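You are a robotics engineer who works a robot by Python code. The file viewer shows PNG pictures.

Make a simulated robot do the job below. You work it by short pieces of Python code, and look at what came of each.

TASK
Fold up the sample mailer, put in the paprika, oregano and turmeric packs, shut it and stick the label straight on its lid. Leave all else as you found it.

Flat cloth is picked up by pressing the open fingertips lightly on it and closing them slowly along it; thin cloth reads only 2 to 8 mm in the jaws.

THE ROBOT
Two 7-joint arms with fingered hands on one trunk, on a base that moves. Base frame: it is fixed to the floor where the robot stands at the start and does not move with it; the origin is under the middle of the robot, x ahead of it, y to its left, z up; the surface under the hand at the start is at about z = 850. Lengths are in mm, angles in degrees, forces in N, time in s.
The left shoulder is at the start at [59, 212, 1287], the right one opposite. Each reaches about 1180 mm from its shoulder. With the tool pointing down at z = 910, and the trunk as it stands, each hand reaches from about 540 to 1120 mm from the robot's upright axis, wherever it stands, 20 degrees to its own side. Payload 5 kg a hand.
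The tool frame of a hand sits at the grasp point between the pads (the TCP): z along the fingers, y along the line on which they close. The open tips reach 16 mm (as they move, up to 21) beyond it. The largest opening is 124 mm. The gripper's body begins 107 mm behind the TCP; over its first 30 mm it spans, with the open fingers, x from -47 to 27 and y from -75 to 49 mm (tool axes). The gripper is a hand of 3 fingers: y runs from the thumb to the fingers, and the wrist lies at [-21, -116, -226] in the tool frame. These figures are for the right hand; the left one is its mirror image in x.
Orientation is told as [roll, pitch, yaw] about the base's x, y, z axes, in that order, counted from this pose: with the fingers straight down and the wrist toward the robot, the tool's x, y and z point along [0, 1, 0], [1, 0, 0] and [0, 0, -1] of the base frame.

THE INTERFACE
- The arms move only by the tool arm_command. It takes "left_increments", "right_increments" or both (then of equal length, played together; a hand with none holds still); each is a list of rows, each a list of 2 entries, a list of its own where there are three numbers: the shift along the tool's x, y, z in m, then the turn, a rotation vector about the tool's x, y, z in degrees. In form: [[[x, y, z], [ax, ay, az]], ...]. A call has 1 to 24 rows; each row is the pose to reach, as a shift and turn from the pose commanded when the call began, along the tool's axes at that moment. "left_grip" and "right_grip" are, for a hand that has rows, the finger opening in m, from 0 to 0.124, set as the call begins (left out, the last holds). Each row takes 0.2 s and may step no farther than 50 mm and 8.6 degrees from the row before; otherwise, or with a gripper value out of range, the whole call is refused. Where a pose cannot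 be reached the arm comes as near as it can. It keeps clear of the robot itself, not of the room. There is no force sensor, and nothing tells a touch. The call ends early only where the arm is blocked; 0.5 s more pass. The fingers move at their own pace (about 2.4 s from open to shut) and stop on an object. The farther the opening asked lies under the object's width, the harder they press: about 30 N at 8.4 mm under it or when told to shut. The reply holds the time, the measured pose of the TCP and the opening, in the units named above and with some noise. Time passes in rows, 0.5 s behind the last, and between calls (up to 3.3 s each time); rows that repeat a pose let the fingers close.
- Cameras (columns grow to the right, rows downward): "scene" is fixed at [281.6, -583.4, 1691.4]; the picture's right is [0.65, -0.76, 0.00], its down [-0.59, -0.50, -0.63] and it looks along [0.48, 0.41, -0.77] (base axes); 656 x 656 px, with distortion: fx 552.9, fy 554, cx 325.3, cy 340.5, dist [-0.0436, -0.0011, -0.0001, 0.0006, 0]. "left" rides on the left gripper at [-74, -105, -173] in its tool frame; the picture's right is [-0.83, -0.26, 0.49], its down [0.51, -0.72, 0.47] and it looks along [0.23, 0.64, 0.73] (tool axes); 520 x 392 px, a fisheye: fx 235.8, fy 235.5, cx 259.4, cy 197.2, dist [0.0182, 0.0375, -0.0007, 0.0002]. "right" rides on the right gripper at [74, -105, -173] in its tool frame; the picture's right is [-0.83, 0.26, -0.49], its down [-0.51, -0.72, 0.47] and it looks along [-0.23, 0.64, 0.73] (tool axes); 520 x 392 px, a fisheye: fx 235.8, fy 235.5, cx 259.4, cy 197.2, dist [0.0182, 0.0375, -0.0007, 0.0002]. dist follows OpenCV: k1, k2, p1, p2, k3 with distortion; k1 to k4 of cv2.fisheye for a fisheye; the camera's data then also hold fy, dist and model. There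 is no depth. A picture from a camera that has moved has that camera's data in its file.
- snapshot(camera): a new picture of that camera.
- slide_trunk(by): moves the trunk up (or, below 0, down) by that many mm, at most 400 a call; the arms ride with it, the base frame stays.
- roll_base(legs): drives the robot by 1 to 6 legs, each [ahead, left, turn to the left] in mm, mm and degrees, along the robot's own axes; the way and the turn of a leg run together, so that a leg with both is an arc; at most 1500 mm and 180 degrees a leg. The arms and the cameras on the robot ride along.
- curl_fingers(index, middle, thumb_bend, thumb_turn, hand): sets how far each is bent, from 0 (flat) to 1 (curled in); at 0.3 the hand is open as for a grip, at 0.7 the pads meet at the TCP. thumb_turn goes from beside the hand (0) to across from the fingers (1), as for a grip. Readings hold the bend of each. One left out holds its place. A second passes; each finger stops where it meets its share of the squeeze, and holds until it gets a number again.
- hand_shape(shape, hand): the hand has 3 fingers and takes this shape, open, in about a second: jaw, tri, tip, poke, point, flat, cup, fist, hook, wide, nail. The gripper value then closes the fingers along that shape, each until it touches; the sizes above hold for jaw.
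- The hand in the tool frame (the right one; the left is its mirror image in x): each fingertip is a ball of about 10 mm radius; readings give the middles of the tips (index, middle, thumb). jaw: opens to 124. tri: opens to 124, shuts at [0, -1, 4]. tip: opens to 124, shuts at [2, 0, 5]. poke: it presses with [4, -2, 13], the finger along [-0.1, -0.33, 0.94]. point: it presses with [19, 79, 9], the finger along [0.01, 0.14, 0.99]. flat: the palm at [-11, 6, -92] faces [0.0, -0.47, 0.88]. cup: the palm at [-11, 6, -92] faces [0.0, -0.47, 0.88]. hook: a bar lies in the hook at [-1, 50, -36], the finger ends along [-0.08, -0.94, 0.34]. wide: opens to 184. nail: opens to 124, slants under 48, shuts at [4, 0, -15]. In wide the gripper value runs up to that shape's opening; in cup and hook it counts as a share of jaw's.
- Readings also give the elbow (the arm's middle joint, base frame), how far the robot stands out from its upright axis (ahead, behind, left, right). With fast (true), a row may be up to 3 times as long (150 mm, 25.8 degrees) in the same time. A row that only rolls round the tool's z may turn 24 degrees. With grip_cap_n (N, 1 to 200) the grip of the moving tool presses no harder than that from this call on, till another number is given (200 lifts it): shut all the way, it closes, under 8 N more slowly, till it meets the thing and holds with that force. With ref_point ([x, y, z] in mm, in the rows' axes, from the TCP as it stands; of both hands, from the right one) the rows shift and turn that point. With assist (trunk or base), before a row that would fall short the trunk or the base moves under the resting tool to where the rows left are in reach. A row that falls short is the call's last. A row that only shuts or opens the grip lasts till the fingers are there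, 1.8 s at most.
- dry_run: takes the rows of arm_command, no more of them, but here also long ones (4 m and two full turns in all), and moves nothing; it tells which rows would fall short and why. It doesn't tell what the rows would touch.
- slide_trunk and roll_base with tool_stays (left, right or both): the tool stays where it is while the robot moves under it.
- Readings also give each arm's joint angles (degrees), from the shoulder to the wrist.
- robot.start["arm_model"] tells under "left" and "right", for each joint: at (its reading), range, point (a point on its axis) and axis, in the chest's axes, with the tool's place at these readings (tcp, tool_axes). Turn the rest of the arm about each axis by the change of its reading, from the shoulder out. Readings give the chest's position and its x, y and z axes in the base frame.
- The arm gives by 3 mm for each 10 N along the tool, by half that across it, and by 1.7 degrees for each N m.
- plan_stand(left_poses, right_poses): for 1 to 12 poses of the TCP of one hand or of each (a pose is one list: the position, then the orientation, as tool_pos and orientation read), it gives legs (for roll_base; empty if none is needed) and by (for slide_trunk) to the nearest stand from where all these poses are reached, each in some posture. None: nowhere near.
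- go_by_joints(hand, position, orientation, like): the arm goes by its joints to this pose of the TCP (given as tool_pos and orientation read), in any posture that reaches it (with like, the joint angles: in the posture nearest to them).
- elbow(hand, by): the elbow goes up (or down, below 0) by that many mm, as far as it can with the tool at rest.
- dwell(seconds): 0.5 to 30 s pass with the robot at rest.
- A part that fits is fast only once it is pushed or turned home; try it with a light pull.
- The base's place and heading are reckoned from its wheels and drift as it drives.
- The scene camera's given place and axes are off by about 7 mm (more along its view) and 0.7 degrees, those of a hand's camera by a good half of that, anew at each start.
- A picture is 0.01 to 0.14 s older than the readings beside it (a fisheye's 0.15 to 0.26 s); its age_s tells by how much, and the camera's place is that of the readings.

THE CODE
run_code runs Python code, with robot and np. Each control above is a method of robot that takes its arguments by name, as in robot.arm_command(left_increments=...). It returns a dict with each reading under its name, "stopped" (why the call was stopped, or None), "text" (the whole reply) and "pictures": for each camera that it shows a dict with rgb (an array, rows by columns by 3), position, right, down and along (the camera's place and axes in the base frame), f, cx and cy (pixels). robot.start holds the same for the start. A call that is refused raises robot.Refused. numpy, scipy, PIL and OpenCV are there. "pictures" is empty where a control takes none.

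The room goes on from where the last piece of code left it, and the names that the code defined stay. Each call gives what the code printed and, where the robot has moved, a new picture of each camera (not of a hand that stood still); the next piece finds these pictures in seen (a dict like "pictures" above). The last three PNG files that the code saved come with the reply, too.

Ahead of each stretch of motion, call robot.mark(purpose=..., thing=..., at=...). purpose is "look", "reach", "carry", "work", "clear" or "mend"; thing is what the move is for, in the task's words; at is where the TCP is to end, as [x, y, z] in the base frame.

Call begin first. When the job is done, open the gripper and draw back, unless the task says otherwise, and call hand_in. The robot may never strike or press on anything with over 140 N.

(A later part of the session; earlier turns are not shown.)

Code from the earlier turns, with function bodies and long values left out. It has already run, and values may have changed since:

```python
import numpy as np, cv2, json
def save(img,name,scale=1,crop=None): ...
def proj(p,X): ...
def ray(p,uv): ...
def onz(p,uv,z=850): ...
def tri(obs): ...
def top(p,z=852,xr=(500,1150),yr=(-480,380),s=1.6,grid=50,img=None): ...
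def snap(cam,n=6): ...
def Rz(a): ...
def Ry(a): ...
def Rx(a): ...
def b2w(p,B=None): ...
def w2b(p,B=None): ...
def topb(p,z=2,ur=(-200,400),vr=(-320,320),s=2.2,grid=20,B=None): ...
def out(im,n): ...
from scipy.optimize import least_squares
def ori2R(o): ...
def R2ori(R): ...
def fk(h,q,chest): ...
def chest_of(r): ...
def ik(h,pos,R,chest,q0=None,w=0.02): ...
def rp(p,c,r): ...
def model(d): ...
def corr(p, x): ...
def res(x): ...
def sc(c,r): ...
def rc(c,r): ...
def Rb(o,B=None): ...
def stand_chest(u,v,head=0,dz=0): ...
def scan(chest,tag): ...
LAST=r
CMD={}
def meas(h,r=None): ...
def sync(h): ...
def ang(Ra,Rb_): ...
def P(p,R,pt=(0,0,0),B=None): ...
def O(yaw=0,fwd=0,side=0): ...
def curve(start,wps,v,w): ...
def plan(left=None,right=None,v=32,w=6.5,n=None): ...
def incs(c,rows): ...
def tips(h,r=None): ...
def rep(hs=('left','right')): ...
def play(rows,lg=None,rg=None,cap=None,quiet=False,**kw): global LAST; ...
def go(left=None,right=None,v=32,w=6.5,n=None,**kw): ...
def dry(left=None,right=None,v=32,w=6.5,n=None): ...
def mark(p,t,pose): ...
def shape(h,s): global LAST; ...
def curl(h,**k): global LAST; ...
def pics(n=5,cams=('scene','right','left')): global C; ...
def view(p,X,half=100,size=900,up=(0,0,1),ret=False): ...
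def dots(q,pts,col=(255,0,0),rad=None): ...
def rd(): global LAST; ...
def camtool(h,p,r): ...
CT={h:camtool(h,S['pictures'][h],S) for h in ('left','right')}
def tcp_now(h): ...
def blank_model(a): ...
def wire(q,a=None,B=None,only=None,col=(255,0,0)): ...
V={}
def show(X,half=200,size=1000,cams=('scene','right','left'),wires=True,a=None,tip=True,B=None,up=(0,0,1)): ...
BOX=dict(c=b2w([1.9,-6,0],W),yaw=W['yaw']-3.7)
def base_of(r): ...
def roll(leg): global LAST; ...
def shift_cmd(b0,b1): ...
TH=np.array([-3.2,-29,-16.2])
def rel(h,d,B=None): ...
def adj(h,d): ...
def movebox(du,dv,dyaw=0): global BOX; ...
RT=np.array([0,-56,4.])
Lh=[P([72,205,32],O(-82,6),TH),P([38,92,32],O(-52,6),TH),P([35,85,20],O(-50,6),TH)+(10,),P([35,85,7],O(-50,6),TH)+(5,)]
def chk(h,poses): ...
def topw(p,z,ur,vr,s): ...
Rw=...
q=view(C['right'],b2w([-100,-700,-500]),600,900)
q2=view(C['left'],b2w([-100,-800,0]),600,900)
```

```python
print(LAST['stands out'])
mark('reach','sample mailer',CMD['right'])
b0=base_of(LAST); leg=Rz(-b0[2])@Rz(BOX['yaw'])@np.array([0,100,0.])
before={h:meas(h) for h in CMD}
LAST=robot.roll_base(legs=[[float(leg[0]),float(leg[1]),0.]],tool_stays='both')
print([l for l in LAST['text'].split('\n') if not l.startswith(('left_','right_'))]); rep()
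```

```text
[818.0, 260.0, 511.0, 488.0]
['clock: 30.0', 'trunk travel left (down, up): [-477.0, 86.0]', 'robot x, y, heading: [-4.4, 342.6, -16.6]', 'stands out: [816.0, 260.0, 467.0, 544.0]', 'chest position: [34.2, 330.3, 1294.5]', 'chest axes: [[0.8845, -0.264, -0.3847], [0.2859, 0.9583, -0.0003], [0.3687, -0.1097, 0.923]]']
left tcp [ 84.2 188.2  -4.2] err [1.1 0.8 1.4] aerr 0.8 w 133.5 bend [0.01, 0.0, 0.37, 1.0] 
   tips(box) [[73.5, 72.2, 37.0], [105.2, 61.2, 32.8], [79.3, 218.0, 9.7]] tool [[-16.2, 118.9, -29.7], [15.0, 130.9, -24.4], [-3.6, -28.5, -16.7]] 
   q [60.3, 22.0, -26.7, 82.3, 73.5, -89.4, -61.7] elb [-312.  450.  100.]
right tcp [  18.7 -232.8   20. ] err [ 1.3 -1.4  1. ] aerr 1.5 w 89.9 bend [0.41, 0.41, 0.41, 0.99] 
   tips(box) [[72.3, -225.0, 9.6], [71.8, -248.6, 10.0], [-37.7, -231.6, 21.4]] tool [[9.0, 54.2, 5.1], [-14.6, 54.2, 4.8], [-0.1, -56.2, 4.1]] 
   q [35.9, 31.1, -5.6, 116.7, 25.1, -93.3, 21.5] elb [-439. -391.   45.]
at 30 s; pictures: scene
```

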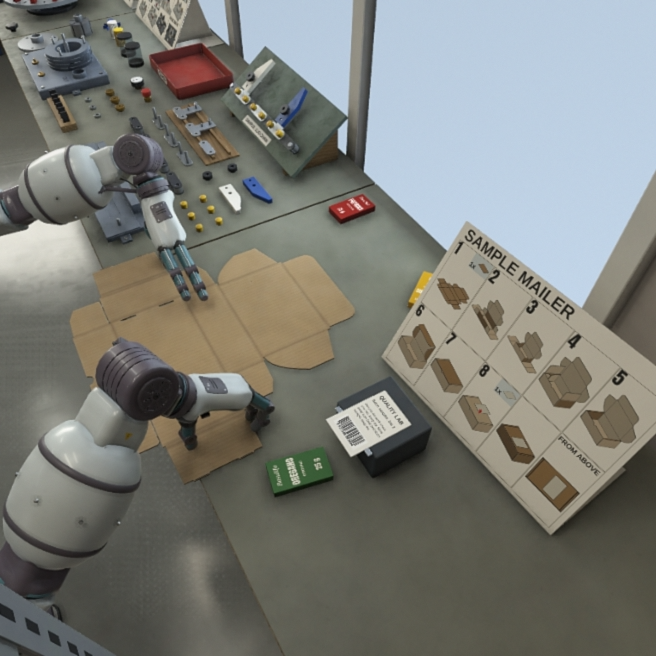

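```python
print('robot',w2b([*base_of(LAST)[:2],851]))
RH=np.array([0,0,5.])
Rw=[P([22,-222,40],O(4,-5),RH),P([43,-70,38],O(50,0),RH),P([45,-58,22],O(55,0),RH)+(10,),P([45,-58,7.5],O(55,0),RH)+(5,)]
Lw=[P([72,214,36],O(-82,7),TH),P([-130,130,45],O(-25,16),TH),P([-182,85,10],O(-3,20),TH),P([-178,75,-17],O(0,20),TH)+(20,),P([-139,75,-17],O(0,20),TH)+(14,)]
dry(left=Lw,right=Rw);chk('right',Rw);chk('left',Lw)
```

```text
robot [-651.5953686   55.7255018    0.       ]
18 rows: every row is in reach
left fingertips at the last pose, as now bent (base frame): [[606.0, 133.0, 899.0], [630.0, 157.0, 898.0], [485.0, 191.0, 836.0]]
right fingertips at the last pose, as now bent (base frame): [[655.0, 37.0, 860.0], [669.0, 17.0, 860.0], [570.0, -33.0, 860.0]]
right e0 [ 38.  32.  -6. 117.  29. -94.  18.] elb [-423. -395.   53.] wr [ -72. -250.  280.] cam [ -71. -154.  229.]
right e0 [ 47.  26. -16. 109.  49. -87. -17.] elb [-362. -346.   55.] wr [ -15. -172.  269.] cam [ -81. -102.  219.]
right e0 [ 47.  26. -17. 107.  51. -86. -22.] elb [-359. -341.   55.] wr [  -4. -165.  253.] cam [ -76. -100.  203.]
right e0 [ 46.  26. -18. 106.  50. -85. -23.] elb [-365. -341.   51.] wr [  -4. -165.  238.] cam [ -76. -100.  188.]
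left e0 [ 59.  23. -25.  87.  72. -88. -55.] elb [-321.  454.   95.] wr [ 81. 328. 233.] cam [-10. 298. 182.]
left e0 [ 19.   0. -12. 135.  13. -80. -13.] elb [-598.  263.  -44.] wr [-247.  212.  222.] cam [-264.  116.  174.]
left e0 [  1. -12. -21. 137. -21. -62.  -0.] elb [-734.  148.  -10.] wr [-334.  118.  177.] cam [-310.   22.  131.]
left e0 [ -0. -14. -21. 134. -25. -57.   3.] elb [-746.  131.   -1.] wr [-331.  100.  150.] cam [-302.    6.  104.]
left e0 [  5. -15. -20. 130. -24. -59.   2.] elb [-704.  128.  -12.] wr [-292.  100.  150.] cam [-263.    6.  104.]
at 30 s; pictures: scene
```

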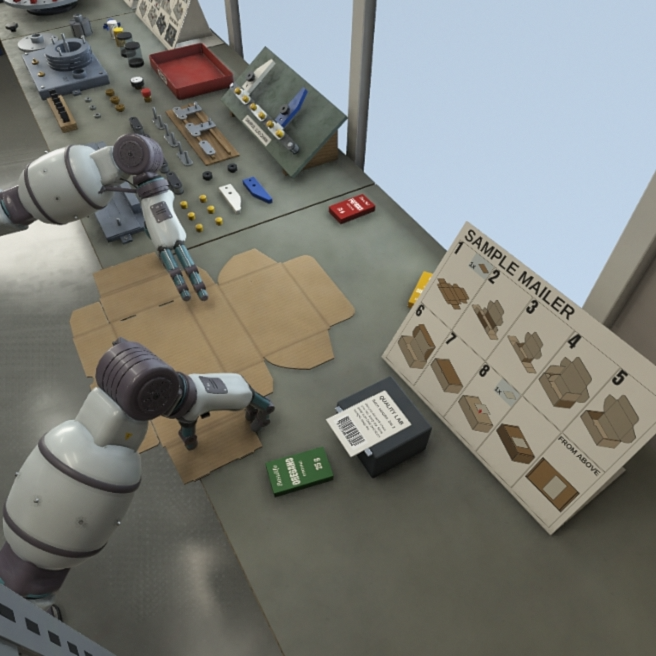

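```python
Lw[-2]=P([-178,75,-21],O(0,20),TH)+(20,); Lw[-1]=P([-138,75,-21],O(0,20),TH)+(14,)
mark('reach','sample mailer',Lw[-1])
go(left=Lw,right=Rw,rg=50)
pics(3); show([-60,30,0],200,900)
```

```text
["left joints allow a turn about the tool's z of: [310.0, -30.0]", "right joints allow a turn about the tool's z of: [120.0, -180.0]"]
left tcp [-106.3   81.   -24.9] err [-1.1  2.8  1.4] aerr 0.7 w 133.7 bend [0.01, 0.0, 0.36, 1.0] 
   tips(box) [[-4.7, 63.3, 43.2], [8.8, 94.4, 42.5], [-138.8, 77.7, -18.9]] tool [[-16.2, 118.9, -29.7], [15.0, 130.9, -24.4], [-3.6, -28.5, -16.7]] 
   q [19.3, 12.8, -36.7, 129.9, -24.2, -72.4, 34.8] elb [-607.  353.  -36.]
right tcp [ 48.2 -57.6  19. ] err [3.2 0.4 6.5] aerr 1.5 w 50.6 bend [0.54, 0.54, 0.54, 1.0] 
   tips(box) [[63.0, -24.4, 14.0], [80.9, -37.8, 14.7], [27.6, -85.4, 14.7]] tool [[7.4, 35.6, 5.0], [-15.0, 35.2, 4.8], [0.6, -34.5, 4.2]] 
   q [47.5, 28.8, -20.7, 107.0, 51.1, -82.2, -20.0] elb [-359. -360.   64.]
at 35 s; pictures: scene, right, left, a.png, b.png, c.png
```

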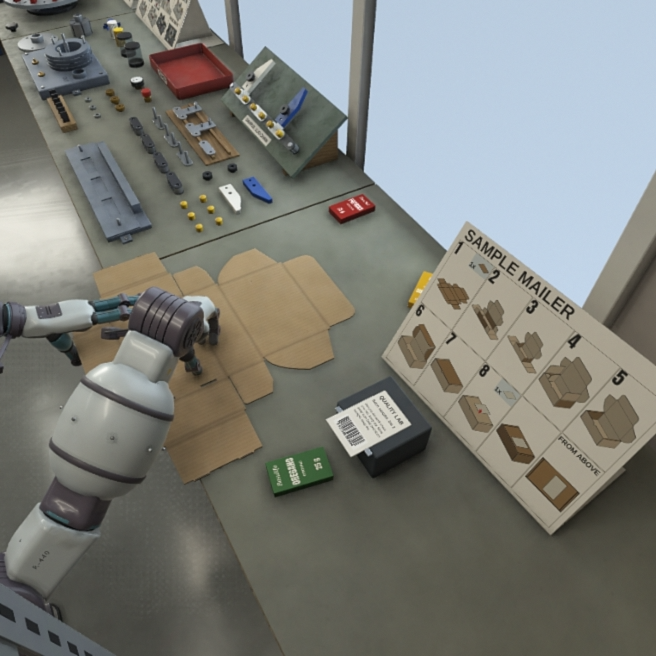

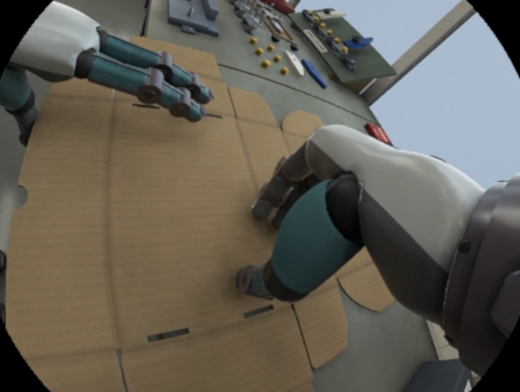

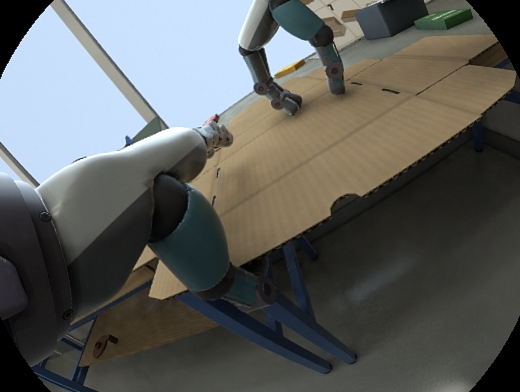

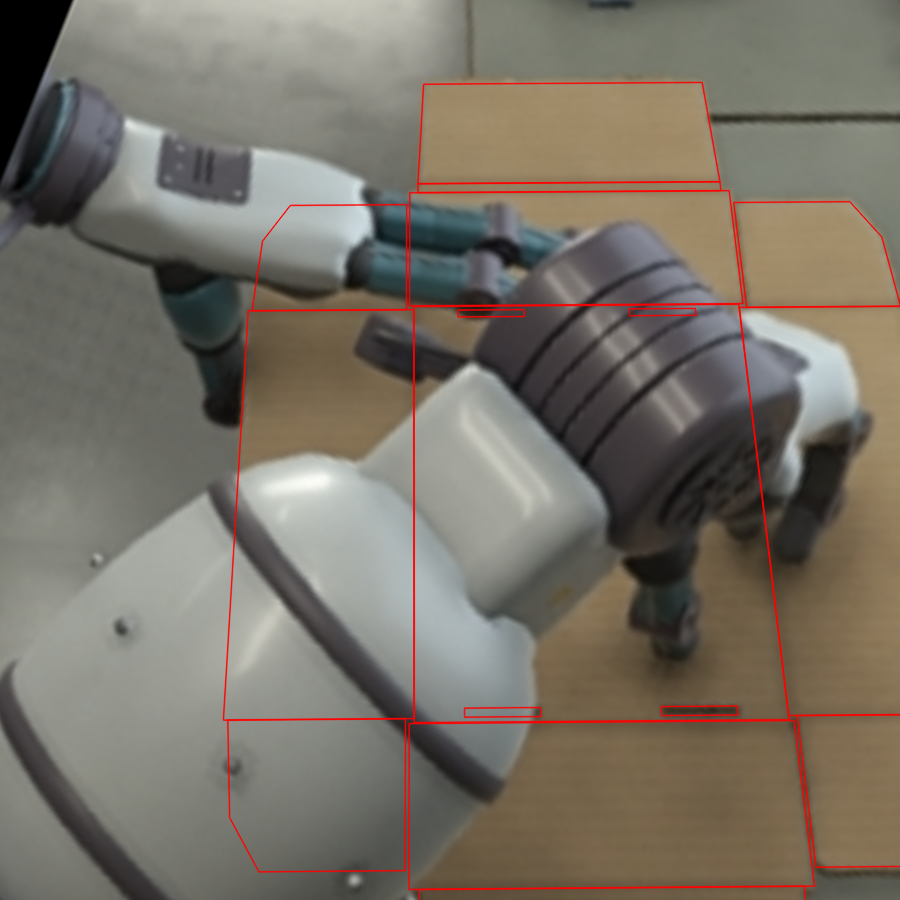

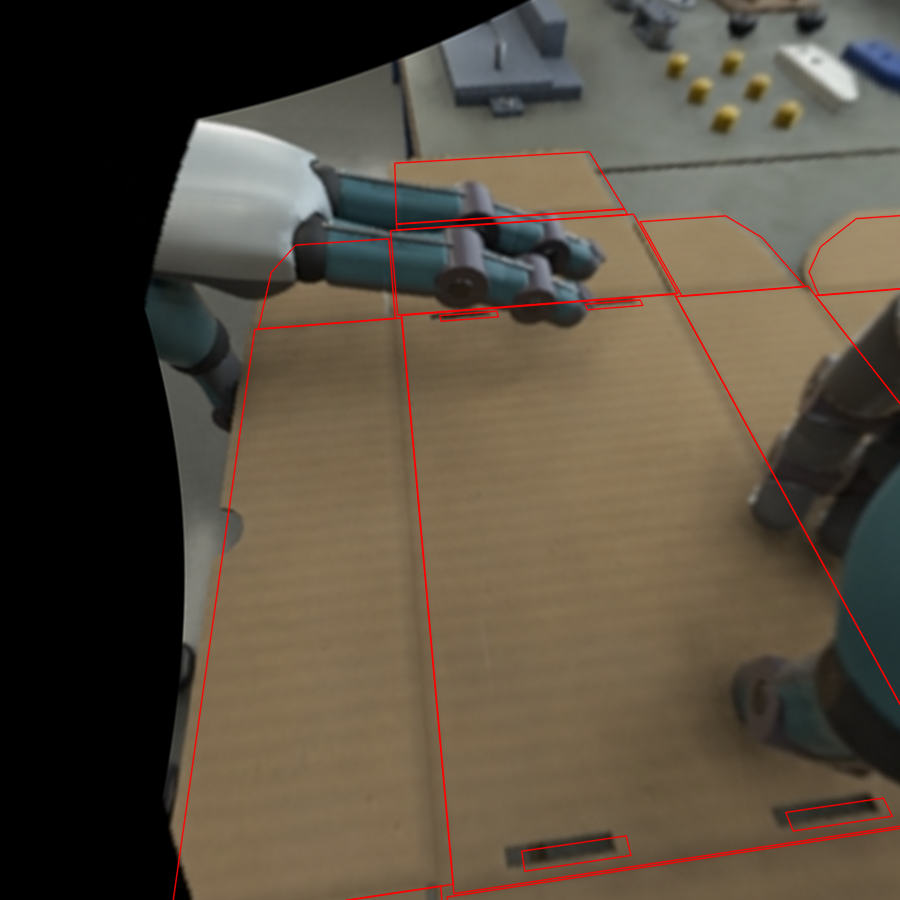

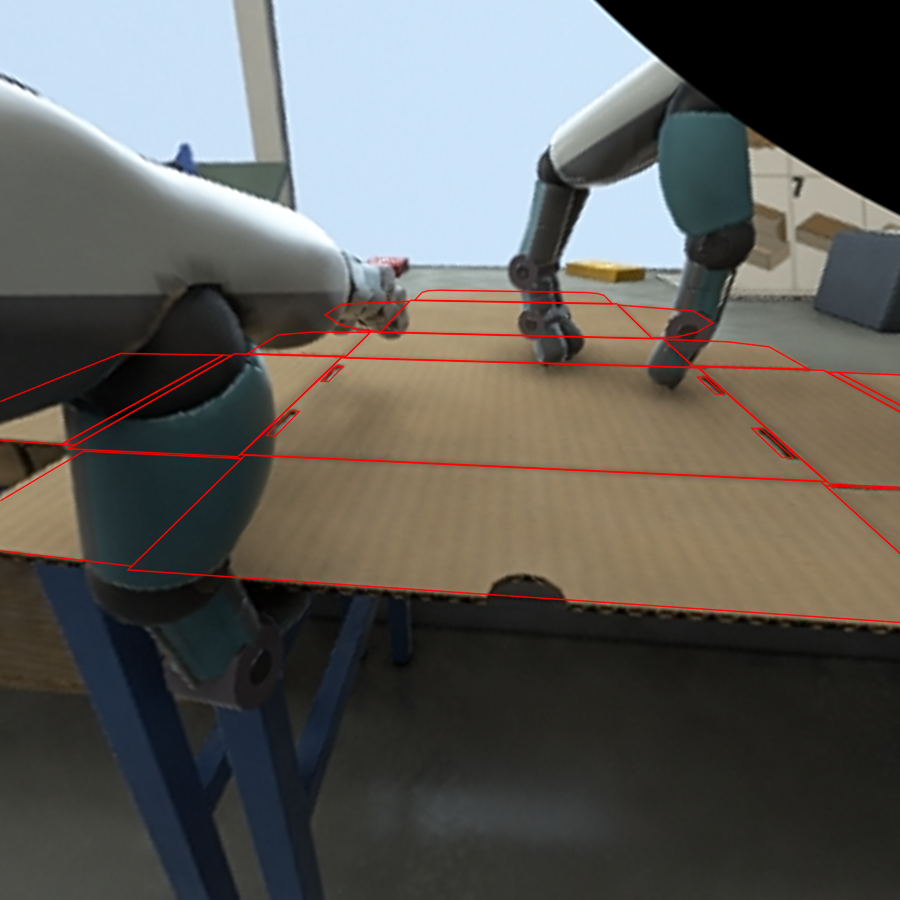

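```python
def arc(piv,d,th,r,off):
    """point at r along a panel that lay along d from piv and is folded by th, off to its outer side"""
    t=np.radians(th); d=np.array([d[0],d[1],0.]); z=np.array([0,0,1.])
    return np.array(piv,float)+r*(np.cos(t)*d+np.sin(t)*z)+off*(np.sin(t)*d-np.cos(t)*z)
Lw=[P(arc([-76,75,0.5],(-1,0),th,r,11),O(0,20),TH) for th,r in [(0,61),(20,60),(40,59),(60,58),(80,57),(100,56),(118,56)]]
mark('work','sample mailer',Lw[-1])
go(left=Lw,v=12); rep(['right'])
ANG=dict(front=118)
pics(3); show([-60,30,30],200,900)
```

```text
["left joints allow a turn about the tool's z of: [290.0, -90.0]"]
left tcp [-26.9  80.1  51.7] err [-0.2  1.9  1.9] aerr 0.8 w 136.1 bend [0.01, 0.0, 0.36, 1.0] 
   tips(box) [[74.7, 62.3, 119.9], [88.2, 93.3, 119.0], [-62.7, 78.5, 55.7]] tool [[-16.2, 118.9, -29.7], [15.0, 130.9, -24.4], [-2.0, -32.3, -15.9]] 
   q [35.6, 13.2, -37.5, 127.2, -14.6, -82.8, 35.2] elb [-474.  362.  -16.]
right tcp [ 48.1 -57.5  17.7] err [3.1 0.5 5.2] aerr 1.5 w 52.3 bend [0.54, 0.54, 0.53, 1.0] 
   tips(box) [[60.5, -24.3, 13.0], [80.9, -37.7, 13.5], [27.1, -88.7, 13.2]] tool [[9.4, 34.2, 4.7], [-15.0, 35.2, 4.8], [-0.9, -37.6, 4.3]] 
   q [47.6, 28.8, -20.7, 107.0, 51.2, -82.1, -20.3] elb [-358. -364.   64.]
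at 37 s; pictures: scene, left, a.png, b.png, c.png
```

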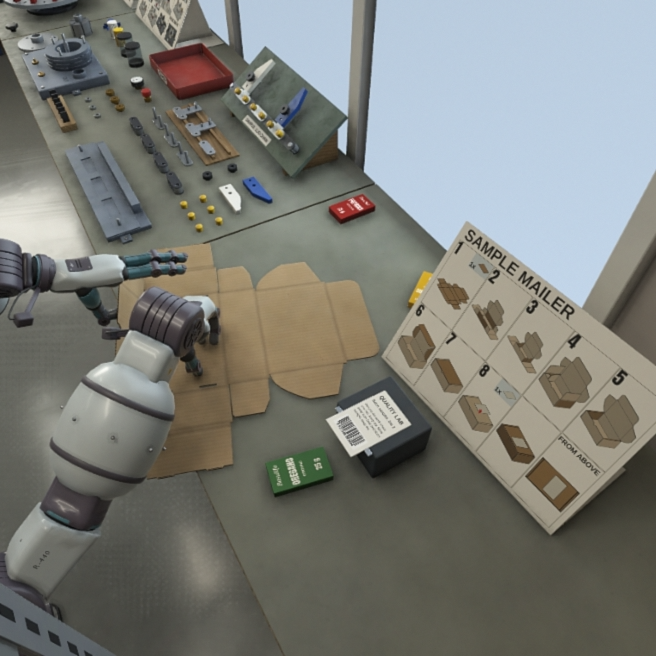

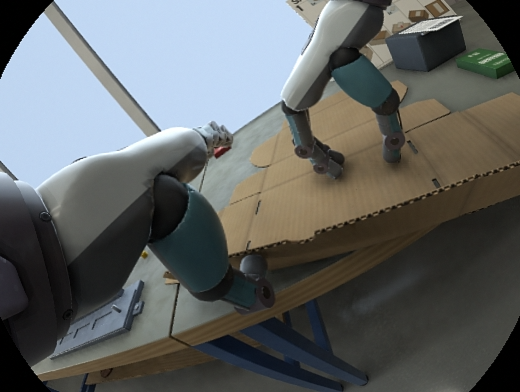

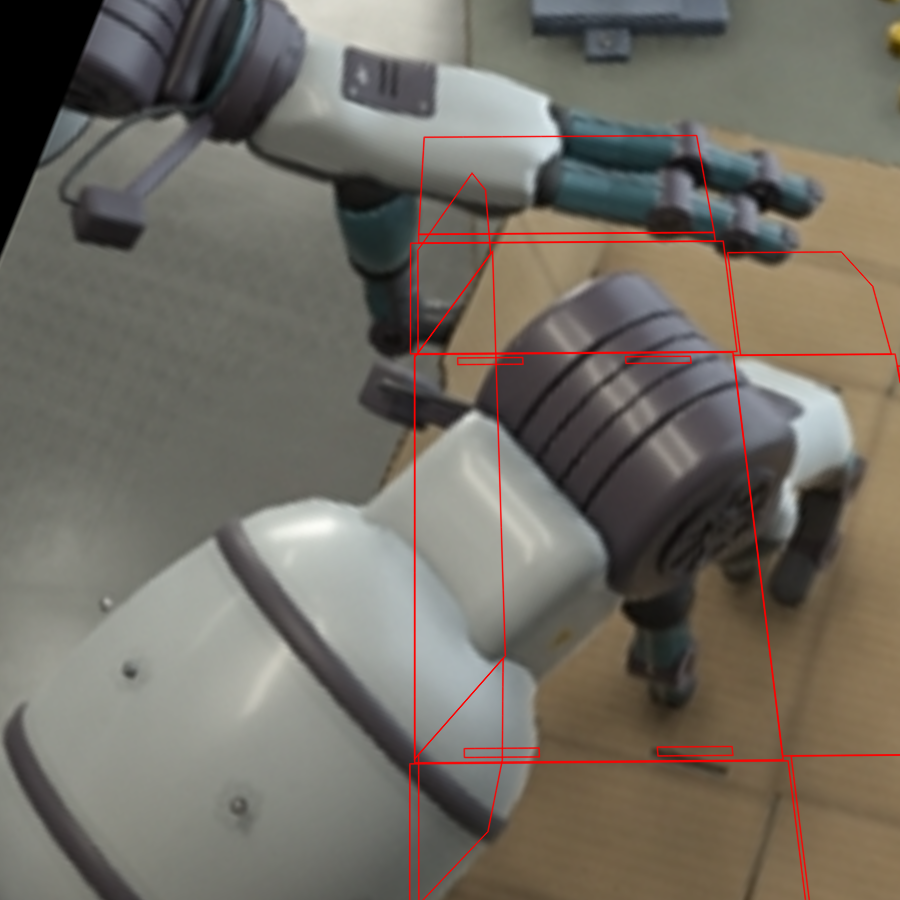

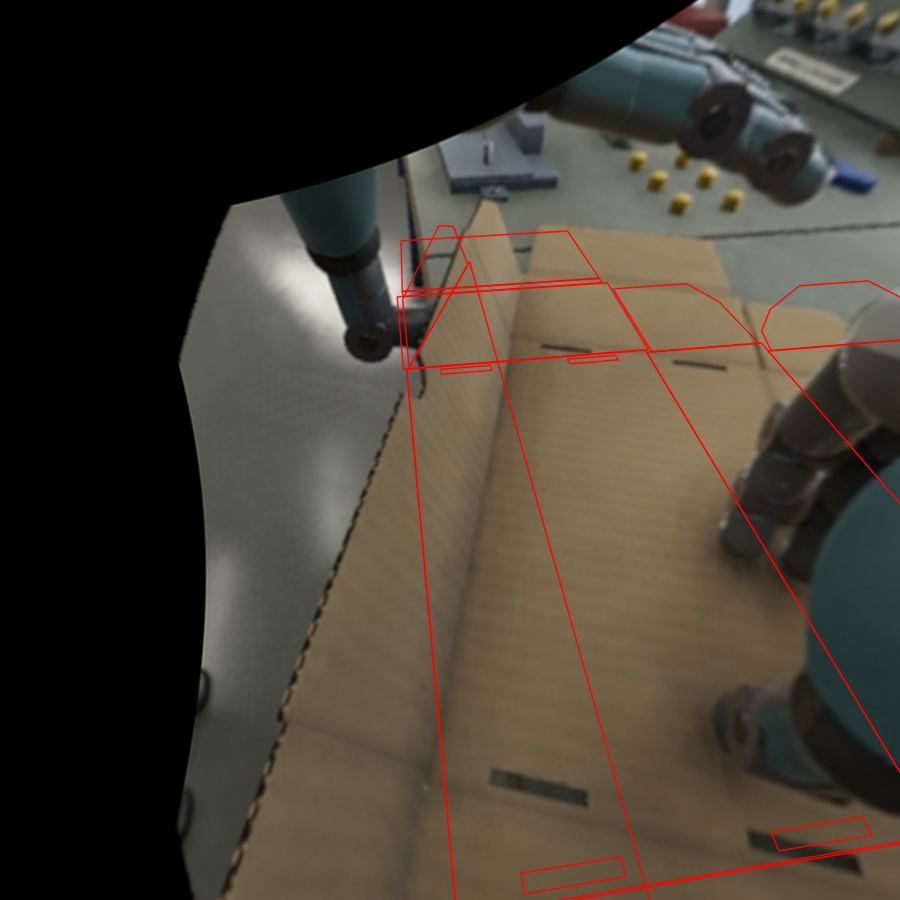

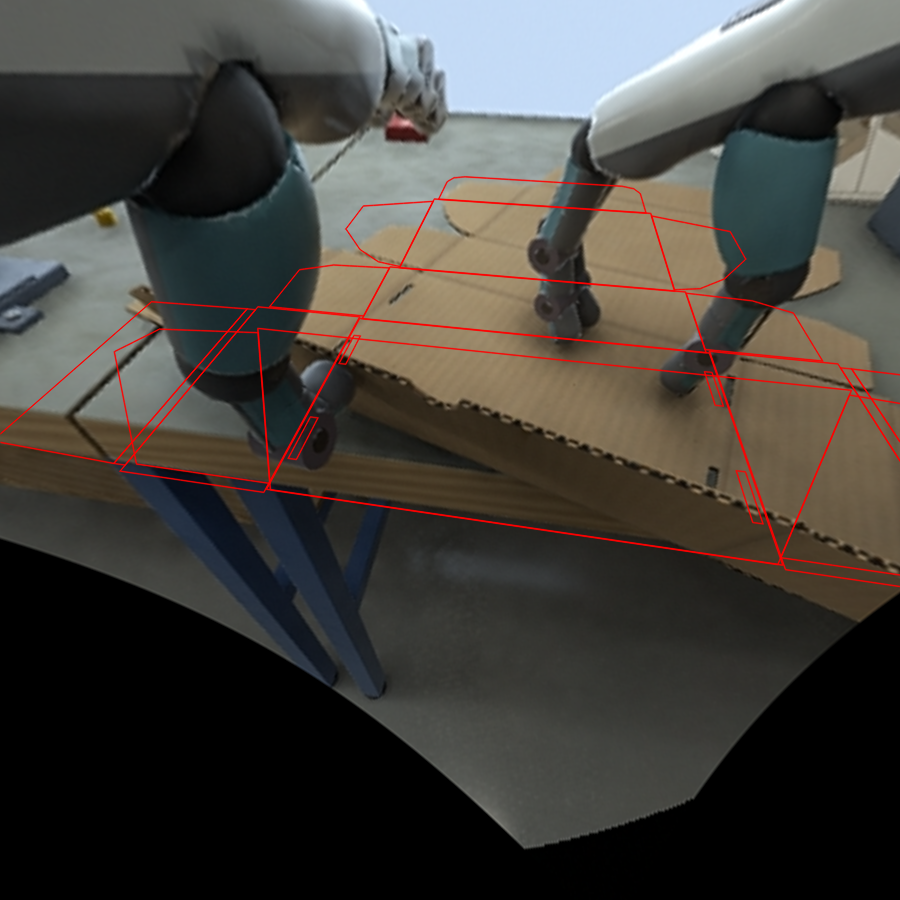

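```python
def mpt(a,spec):
    M=blank_model(a)
    if len(spec)==1: return M[spec[0]].mean(0)
    if len(spec)==2: return M[spec[0]][spec[1]]
    if spec[0]=='base': return np.array([spec[1],spec[2],1.2])
    F=blank_model.F[spec[0]]; return F[0]+spec[1]*F[1]+spec[2]*F[2]
def fit(obs,free=(),pose=True,apply=True,lines=()):
    """obs: (camera dict, pixel, point spec); lines: (camera dict, pixel, spec a, spec b)"""
    global BOX
    def un(x):
        B=dict(c=b2w([x[0],x[1],0]),yaw=BOX['yaw']+x[2]); a=dict(ANG); a.update(zip(free,x[3:])); return B,a
    def f(x):
        B,a=un(x); r=[]
        for q,uv,sp in obs:
            X=b2w(mpt(a,sp),B); v=ray(q,uv); d=X-q['position']; r+=list(d-v*(d@v))
        for q,uv,s1,s2 in lines:
            X1=b2w(mpt(a,s1),B);X2=b2w(mpt(a,s2),B); v=ray(q,uv); n=np.cross(v,X2-X1); n/=np.linalg.norm(n); r.append((X1-q['position'])@n)
        return np.r_[r,x[:3]*(0.01 if pose else 100)]
    s=least_squares(f,np.r_[0,0,0,[ANG.get(k,0) for k in free]])
    B,a=un(s.x); n=len(obs)*3
    print('move',s.x[:3].round(1),{k:round(a[k],1) for k in free},'res',np.linalg.norm(s.fun[:n].reshape(-1,3),axis=1).round(1),s.fun[n:-3].round(1))
    if apply: BOX=B; ANG.update(a)
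EDGE=dict(c=b2w([-45.7,0,0]),yaw=BOX['yaw'])   # frame on the table's edge
BOX1=dict(BOX)
out(topb(C['scene'],z=1.7,ur=(-180,420),vr=(-340,340),s=1.8),'a.png')
```

```text
at 37 s; pictures: a.png
```

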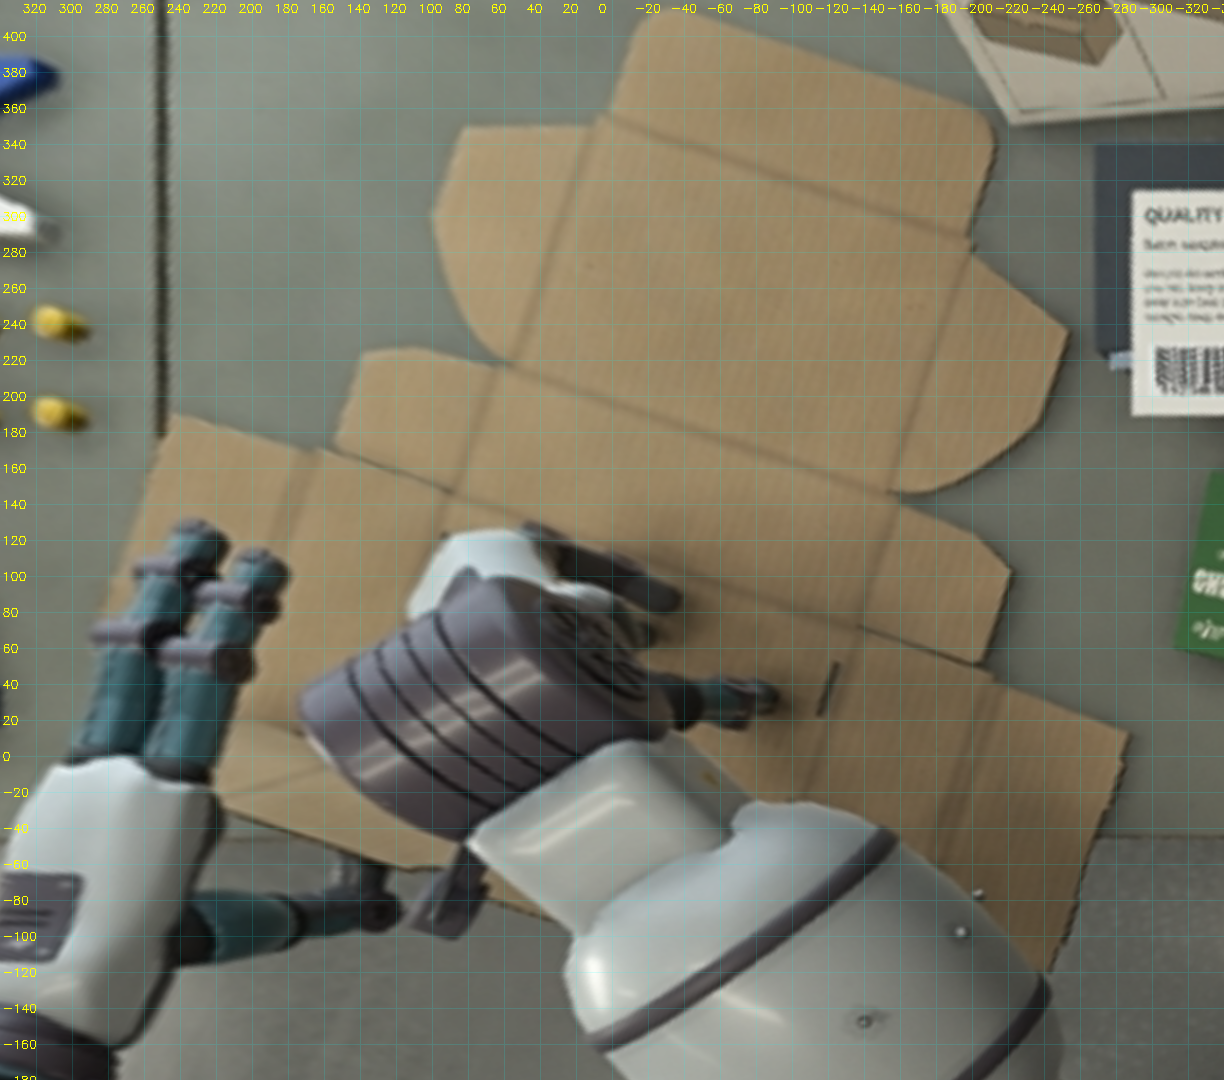

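```python
def tp(p,c,r,u1=420,v1=340,s=1.8,z=1.7): return (p,proj(p,b2w([u1-r/s,v1-c/s,z])))
sc_=C['scene']
o=[tp(sc_,828,689)+(('slotRa',),),tp(sc_,463,127)+(('dL',4),),tp(sc_,1069,331)+(('dR',4),),tp(sc_,1128,733)+(('iR',2),),tp(sc_,173,413)+(('iL',1),)]
print([mpt({},x[2]).round() for x in o])
ANG=dict(front=55)
fit(o)
fit([(V['right'],(401,392),('front',77.3,11))],free=('front',),pose=False,apply=False)
fit([(V['right'],(401,392),('front',77.3,-11))],free=('front',),pose=False,apply=False)
fit([],free=('front',),pose=False,lines=[(V['right'],(340,560),('front',1),('front',2)),(V['left'],(600,455),('front',1),('front',2))])
show([-60,30,30],200,900); rep()
```

```text
[array([  40., -114.,    1.]), array([272., 176.,   1.]), array([ 272., -176.,    1.]), array([ -71., -279.,    1.]), array([-71., 279.,   1.])]
move [ 91.1 -11.5 -19.8] {} res [54.4 60.7 53.3 90.  77.8] []
move [-0.  0. -0.] {'front': np.float64(27.6)} res [38.6] []
move [-0. -0.  0.] {'front': np.float64(19.0)} res [37.4] []
move [-0.  0. -0.] {'front': np.float64(29.2)} res [] [35.3 -6.2]
left tcp [-141.9   46.3   51.7] err [-0.8  1.7  1.9] aerr 0.8 w 136.1 bend [0.01, 0.0, 0.36, 1.0] 
   tips(box) [[-40.3, 63.9, 119.9], [-38.1, 97.7, 119.0], [-175.1, 32.8, 55.7]] tool [[-16.2, 118.9, -29.7], [15.0, 130.9, -24.4], [-2.0, -32.3, -15.9]] 
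   q [35.6, 13.2, -37.5, 127.2, -14.6, -82.8, 35.2] elb [-659.  161.  -16.]
right tcp [-24.9 -57.8  17.7] err [2.8 1.5 5.2] aerr 1.5 w 52.3 bend [0.54, 0.54, 0.53, 1.0] 
   tips(box) [[-24.5, -22.3, 13.0], [-0.7, -28.0, 13.5], [-34.1, -94.2, 13.2]] tool [[9.4, 34.2, 4.7], [-15.0, 35.2, 4.8], [-0.9, -37.6, 4.3]] 
   q [47.6, 28.8, -20.7, 107.0, 51.2, -82.1, -20.3] elb [-303. -484.   64.]
at 37 s; pictures: a.png, b.png, c.png
```

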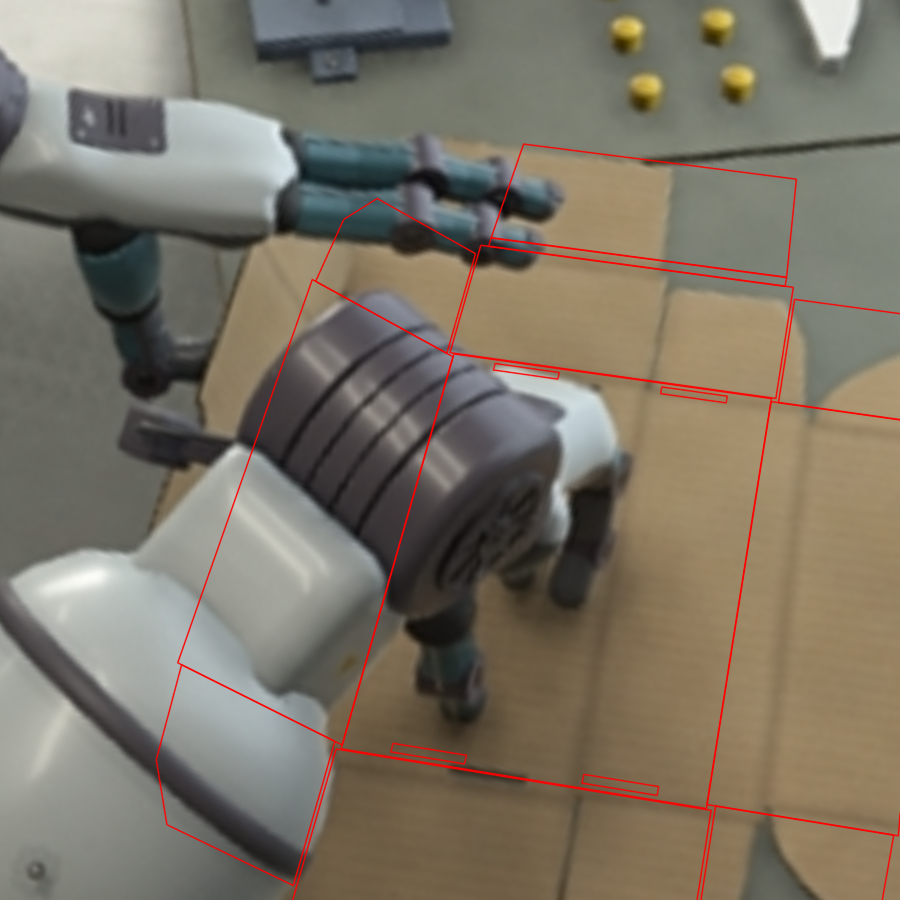

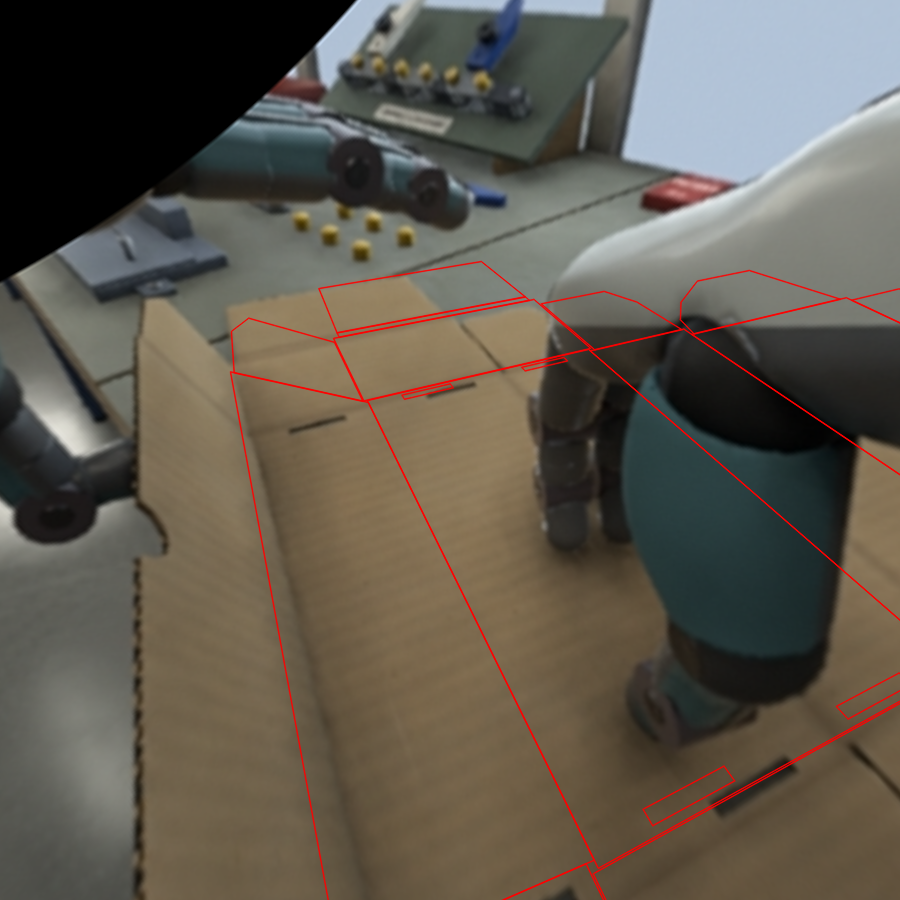

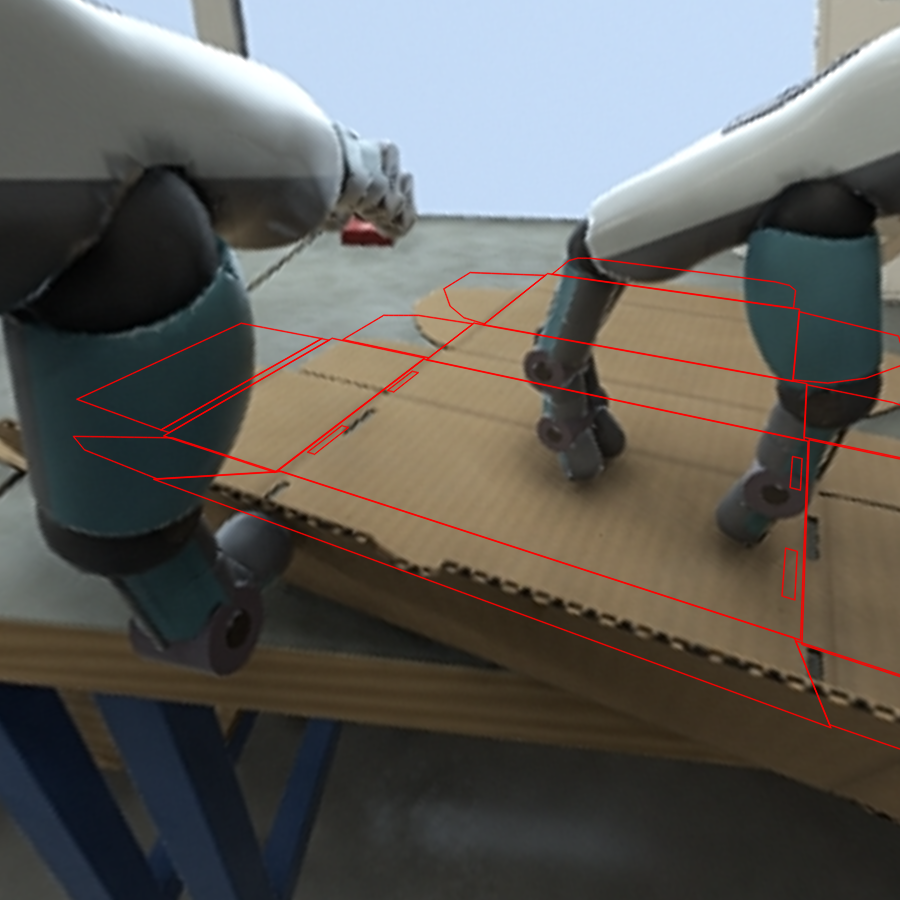

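```python
BOX=dict(BOX1); ANG=dict(front=55)
o[3]=o[3][:2]+(('iR',1),); o[4]=o[4][:2]+(('iL',2),)
fit(o)
fit([],free=('front',),pose=False,lines=[(V['right'],(139,700),('front',1),('front',2)),(V['left'],(650,632),('front',1),('front',2))])
show([-60,30,30],200,900); rep()
```

```text
move [ 34.7   1.3 -18.5] {} res [0.9 0.9 0.9 0.8 0.8] []
move [-0.  0. -0.] {'front': np.float64(63.2)} res [] [ 3.5 -2.5]
left tcp [-83.4  55.1  51.7] err [-0.8  1.7  1.9] aerr 0.8 w 136.1 bend [0.01, 0.0, 0.36, 1.0] 
   tips(box) [[18.5, 70.5, 119.9], [21.5, 104.2, 119.0], [-116.9, 42.3, 55.7]] tool [[-16.2, 118.9, -29.7], [15.0, 130.9, -24.4], [-2.0, -32.3, -15.9]] 
   q [35.6, 13.2, -37.5, 127.2, -14.6, -82.8, 35.2] elb [-597.  181.  -16.]
right tcp [ 31.4 -51.6  17.7] err [2.8 1.4 5.2] aerr 1.5 w 52.3 bend [0.54, 0.54, 0.53, 1.0] 
   tips(box) [[32.5, -16.1, 13.0], [56.1, -22.3, 13.5], [21.4, -87.8, 13.2]] tool [[9.4, 34.2, 4.7], [-15.0, 35.2, 4.8], [-0.9, -37.6, 4.3]] 
   q [47.6, 28.8, -20.7, 107.0, 51.2, -82.1, -20.3] elb [-256. -471.   64.]
at 37 s; pictures: a.png, b.png, c.png
```

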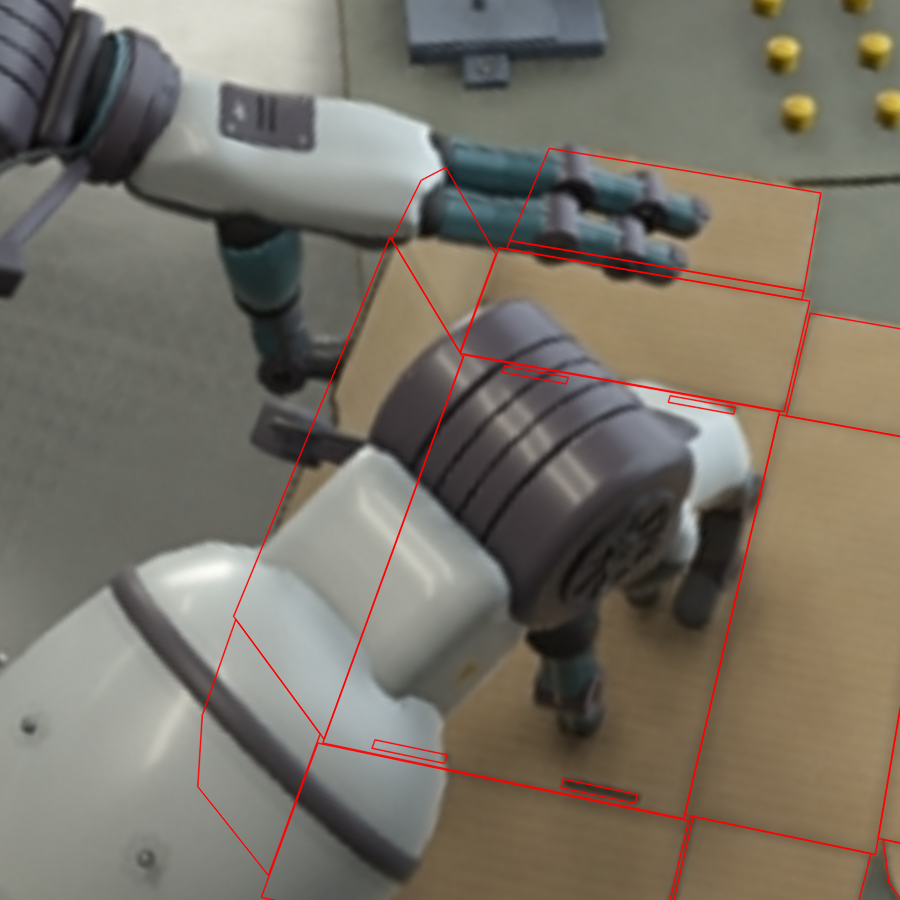

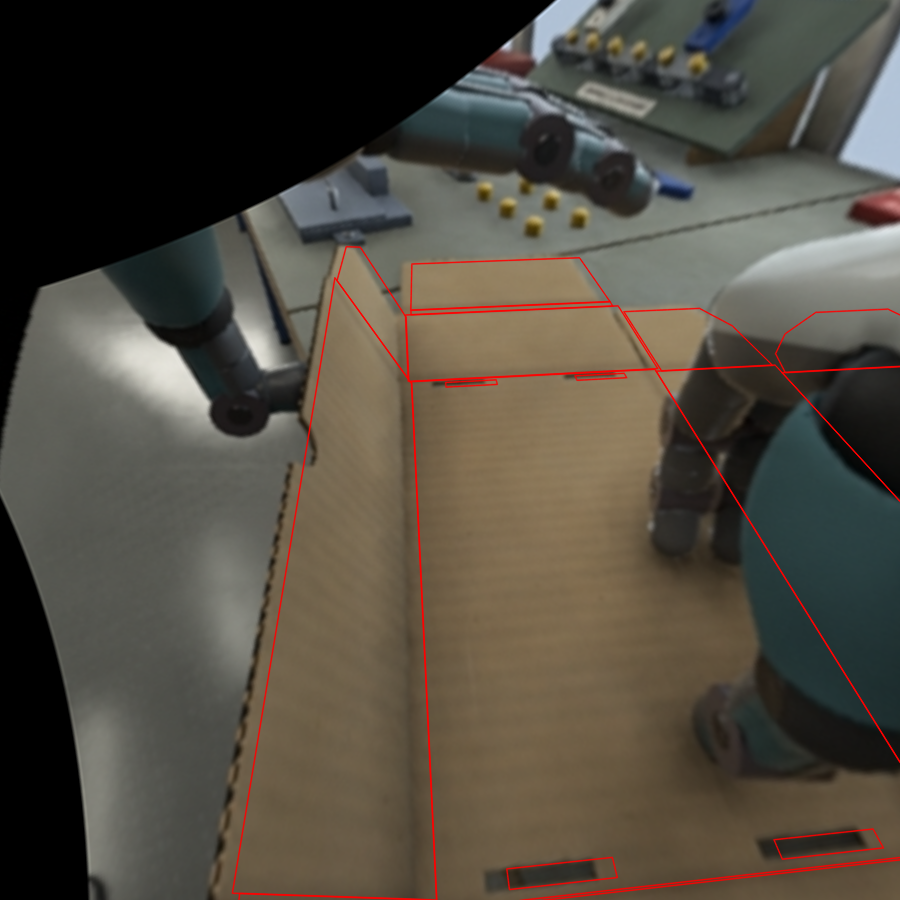

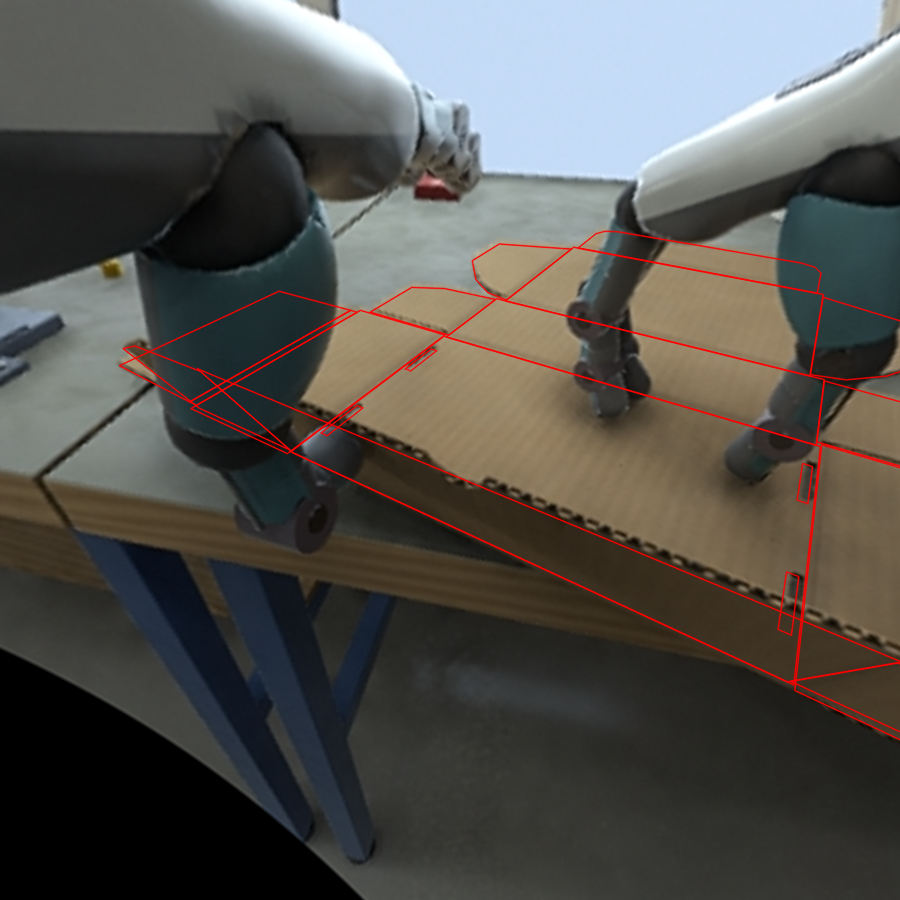

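```python
def rot_now(h,B=None):
    B=B or BOX; return Rz(-B['yaw'])@CMD[h][1]
mark('mend','sample mailer',rel('right',[0,0,-8]))
go(right=[rel('right',[0,0,0.5]),rel('right',[0,0,-1]),rel('right',[0,0,-9])],v=1.5,rg=112)
RL=rot_now('left')
Lw=[P(arc([-76,42,0.5],(-1,0),th,r,9),RL,TH) for th,r in [(75,62),(87,61),(100,60)]]
mark('work','sample mailer',Lw[-1])
go(left=Lw,v=8); rep(['right'])
ANG=dict(front=97)
pics(3); show([-40,0,30],200,900)
```

```text
["right joints allow a turn about the tool's z of: [90.0, -180.0]"]
right tcp [ 32.2 -51.2  16.1] err [ 3.6  1.8 12.6] aerr 1.9 w 110.6 bend [0.34, 0.37, 0.34, 0.98] 
   tips(box) [[43.8, 13.9, 10.6], [64.3, 3.8, 13.0], [14.7, -111.1, 10.6]] tool [[8.5, 65.5, 6.0], [-14.2, 62.0, 4.1], [-1.0, -62.5, 4.9]] 
   q [47.3, 28.8, -20.6, 106.9, 50.9, -81.4, -20.3] elb [-258. -470.   62.]
["left joints allow a turn about the tool's z of: [270.0, -90.0]"]
left tcp [-47.6  54.9  58.9] err [-3.3 -0.6  3.1] aerr 0.7 w 136.1 bend [0.01, 0.0, 0.36, 1.0] 
   tips(box) [[54.2, 70.4, 127.2], [57.1, 104.1, 126.5], [-81.0, 40.9, 63.8]] tool [[-16.2, 118.9, -29.7], [15.0, 130.9, -24.4], [-3.0, -32.2, -16.9]] 
   q [40.3, 12.6, -38.4, 122.6, -12.8, -82.6, 36.5] elb [-561.  191.   -6.]
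right tcp [ 32.2 -51.1  16.1] err [ 3.6  1.9 12.6] aerr 2.0 w 110.6 bend [0.34, 0.37, 0.34, 0.98] 
   tips(box) [[43.7, 14.0, 10.7], [64.3, 3.9, 13.2], [14.7, -111.0, 10.5]] tool [[8.5, 65.5, 6.0], [-14.2, 62.0, 4.1], [-1.0, -62.5, 4.9]] 
   q [47.2, 28.8, -20.7, 106.8, 50.8, -81.3, -20.4] elb [-258. -469.   62.]
at 42 s; pictures: scene, right, left, a.png, b.png, c.png
```

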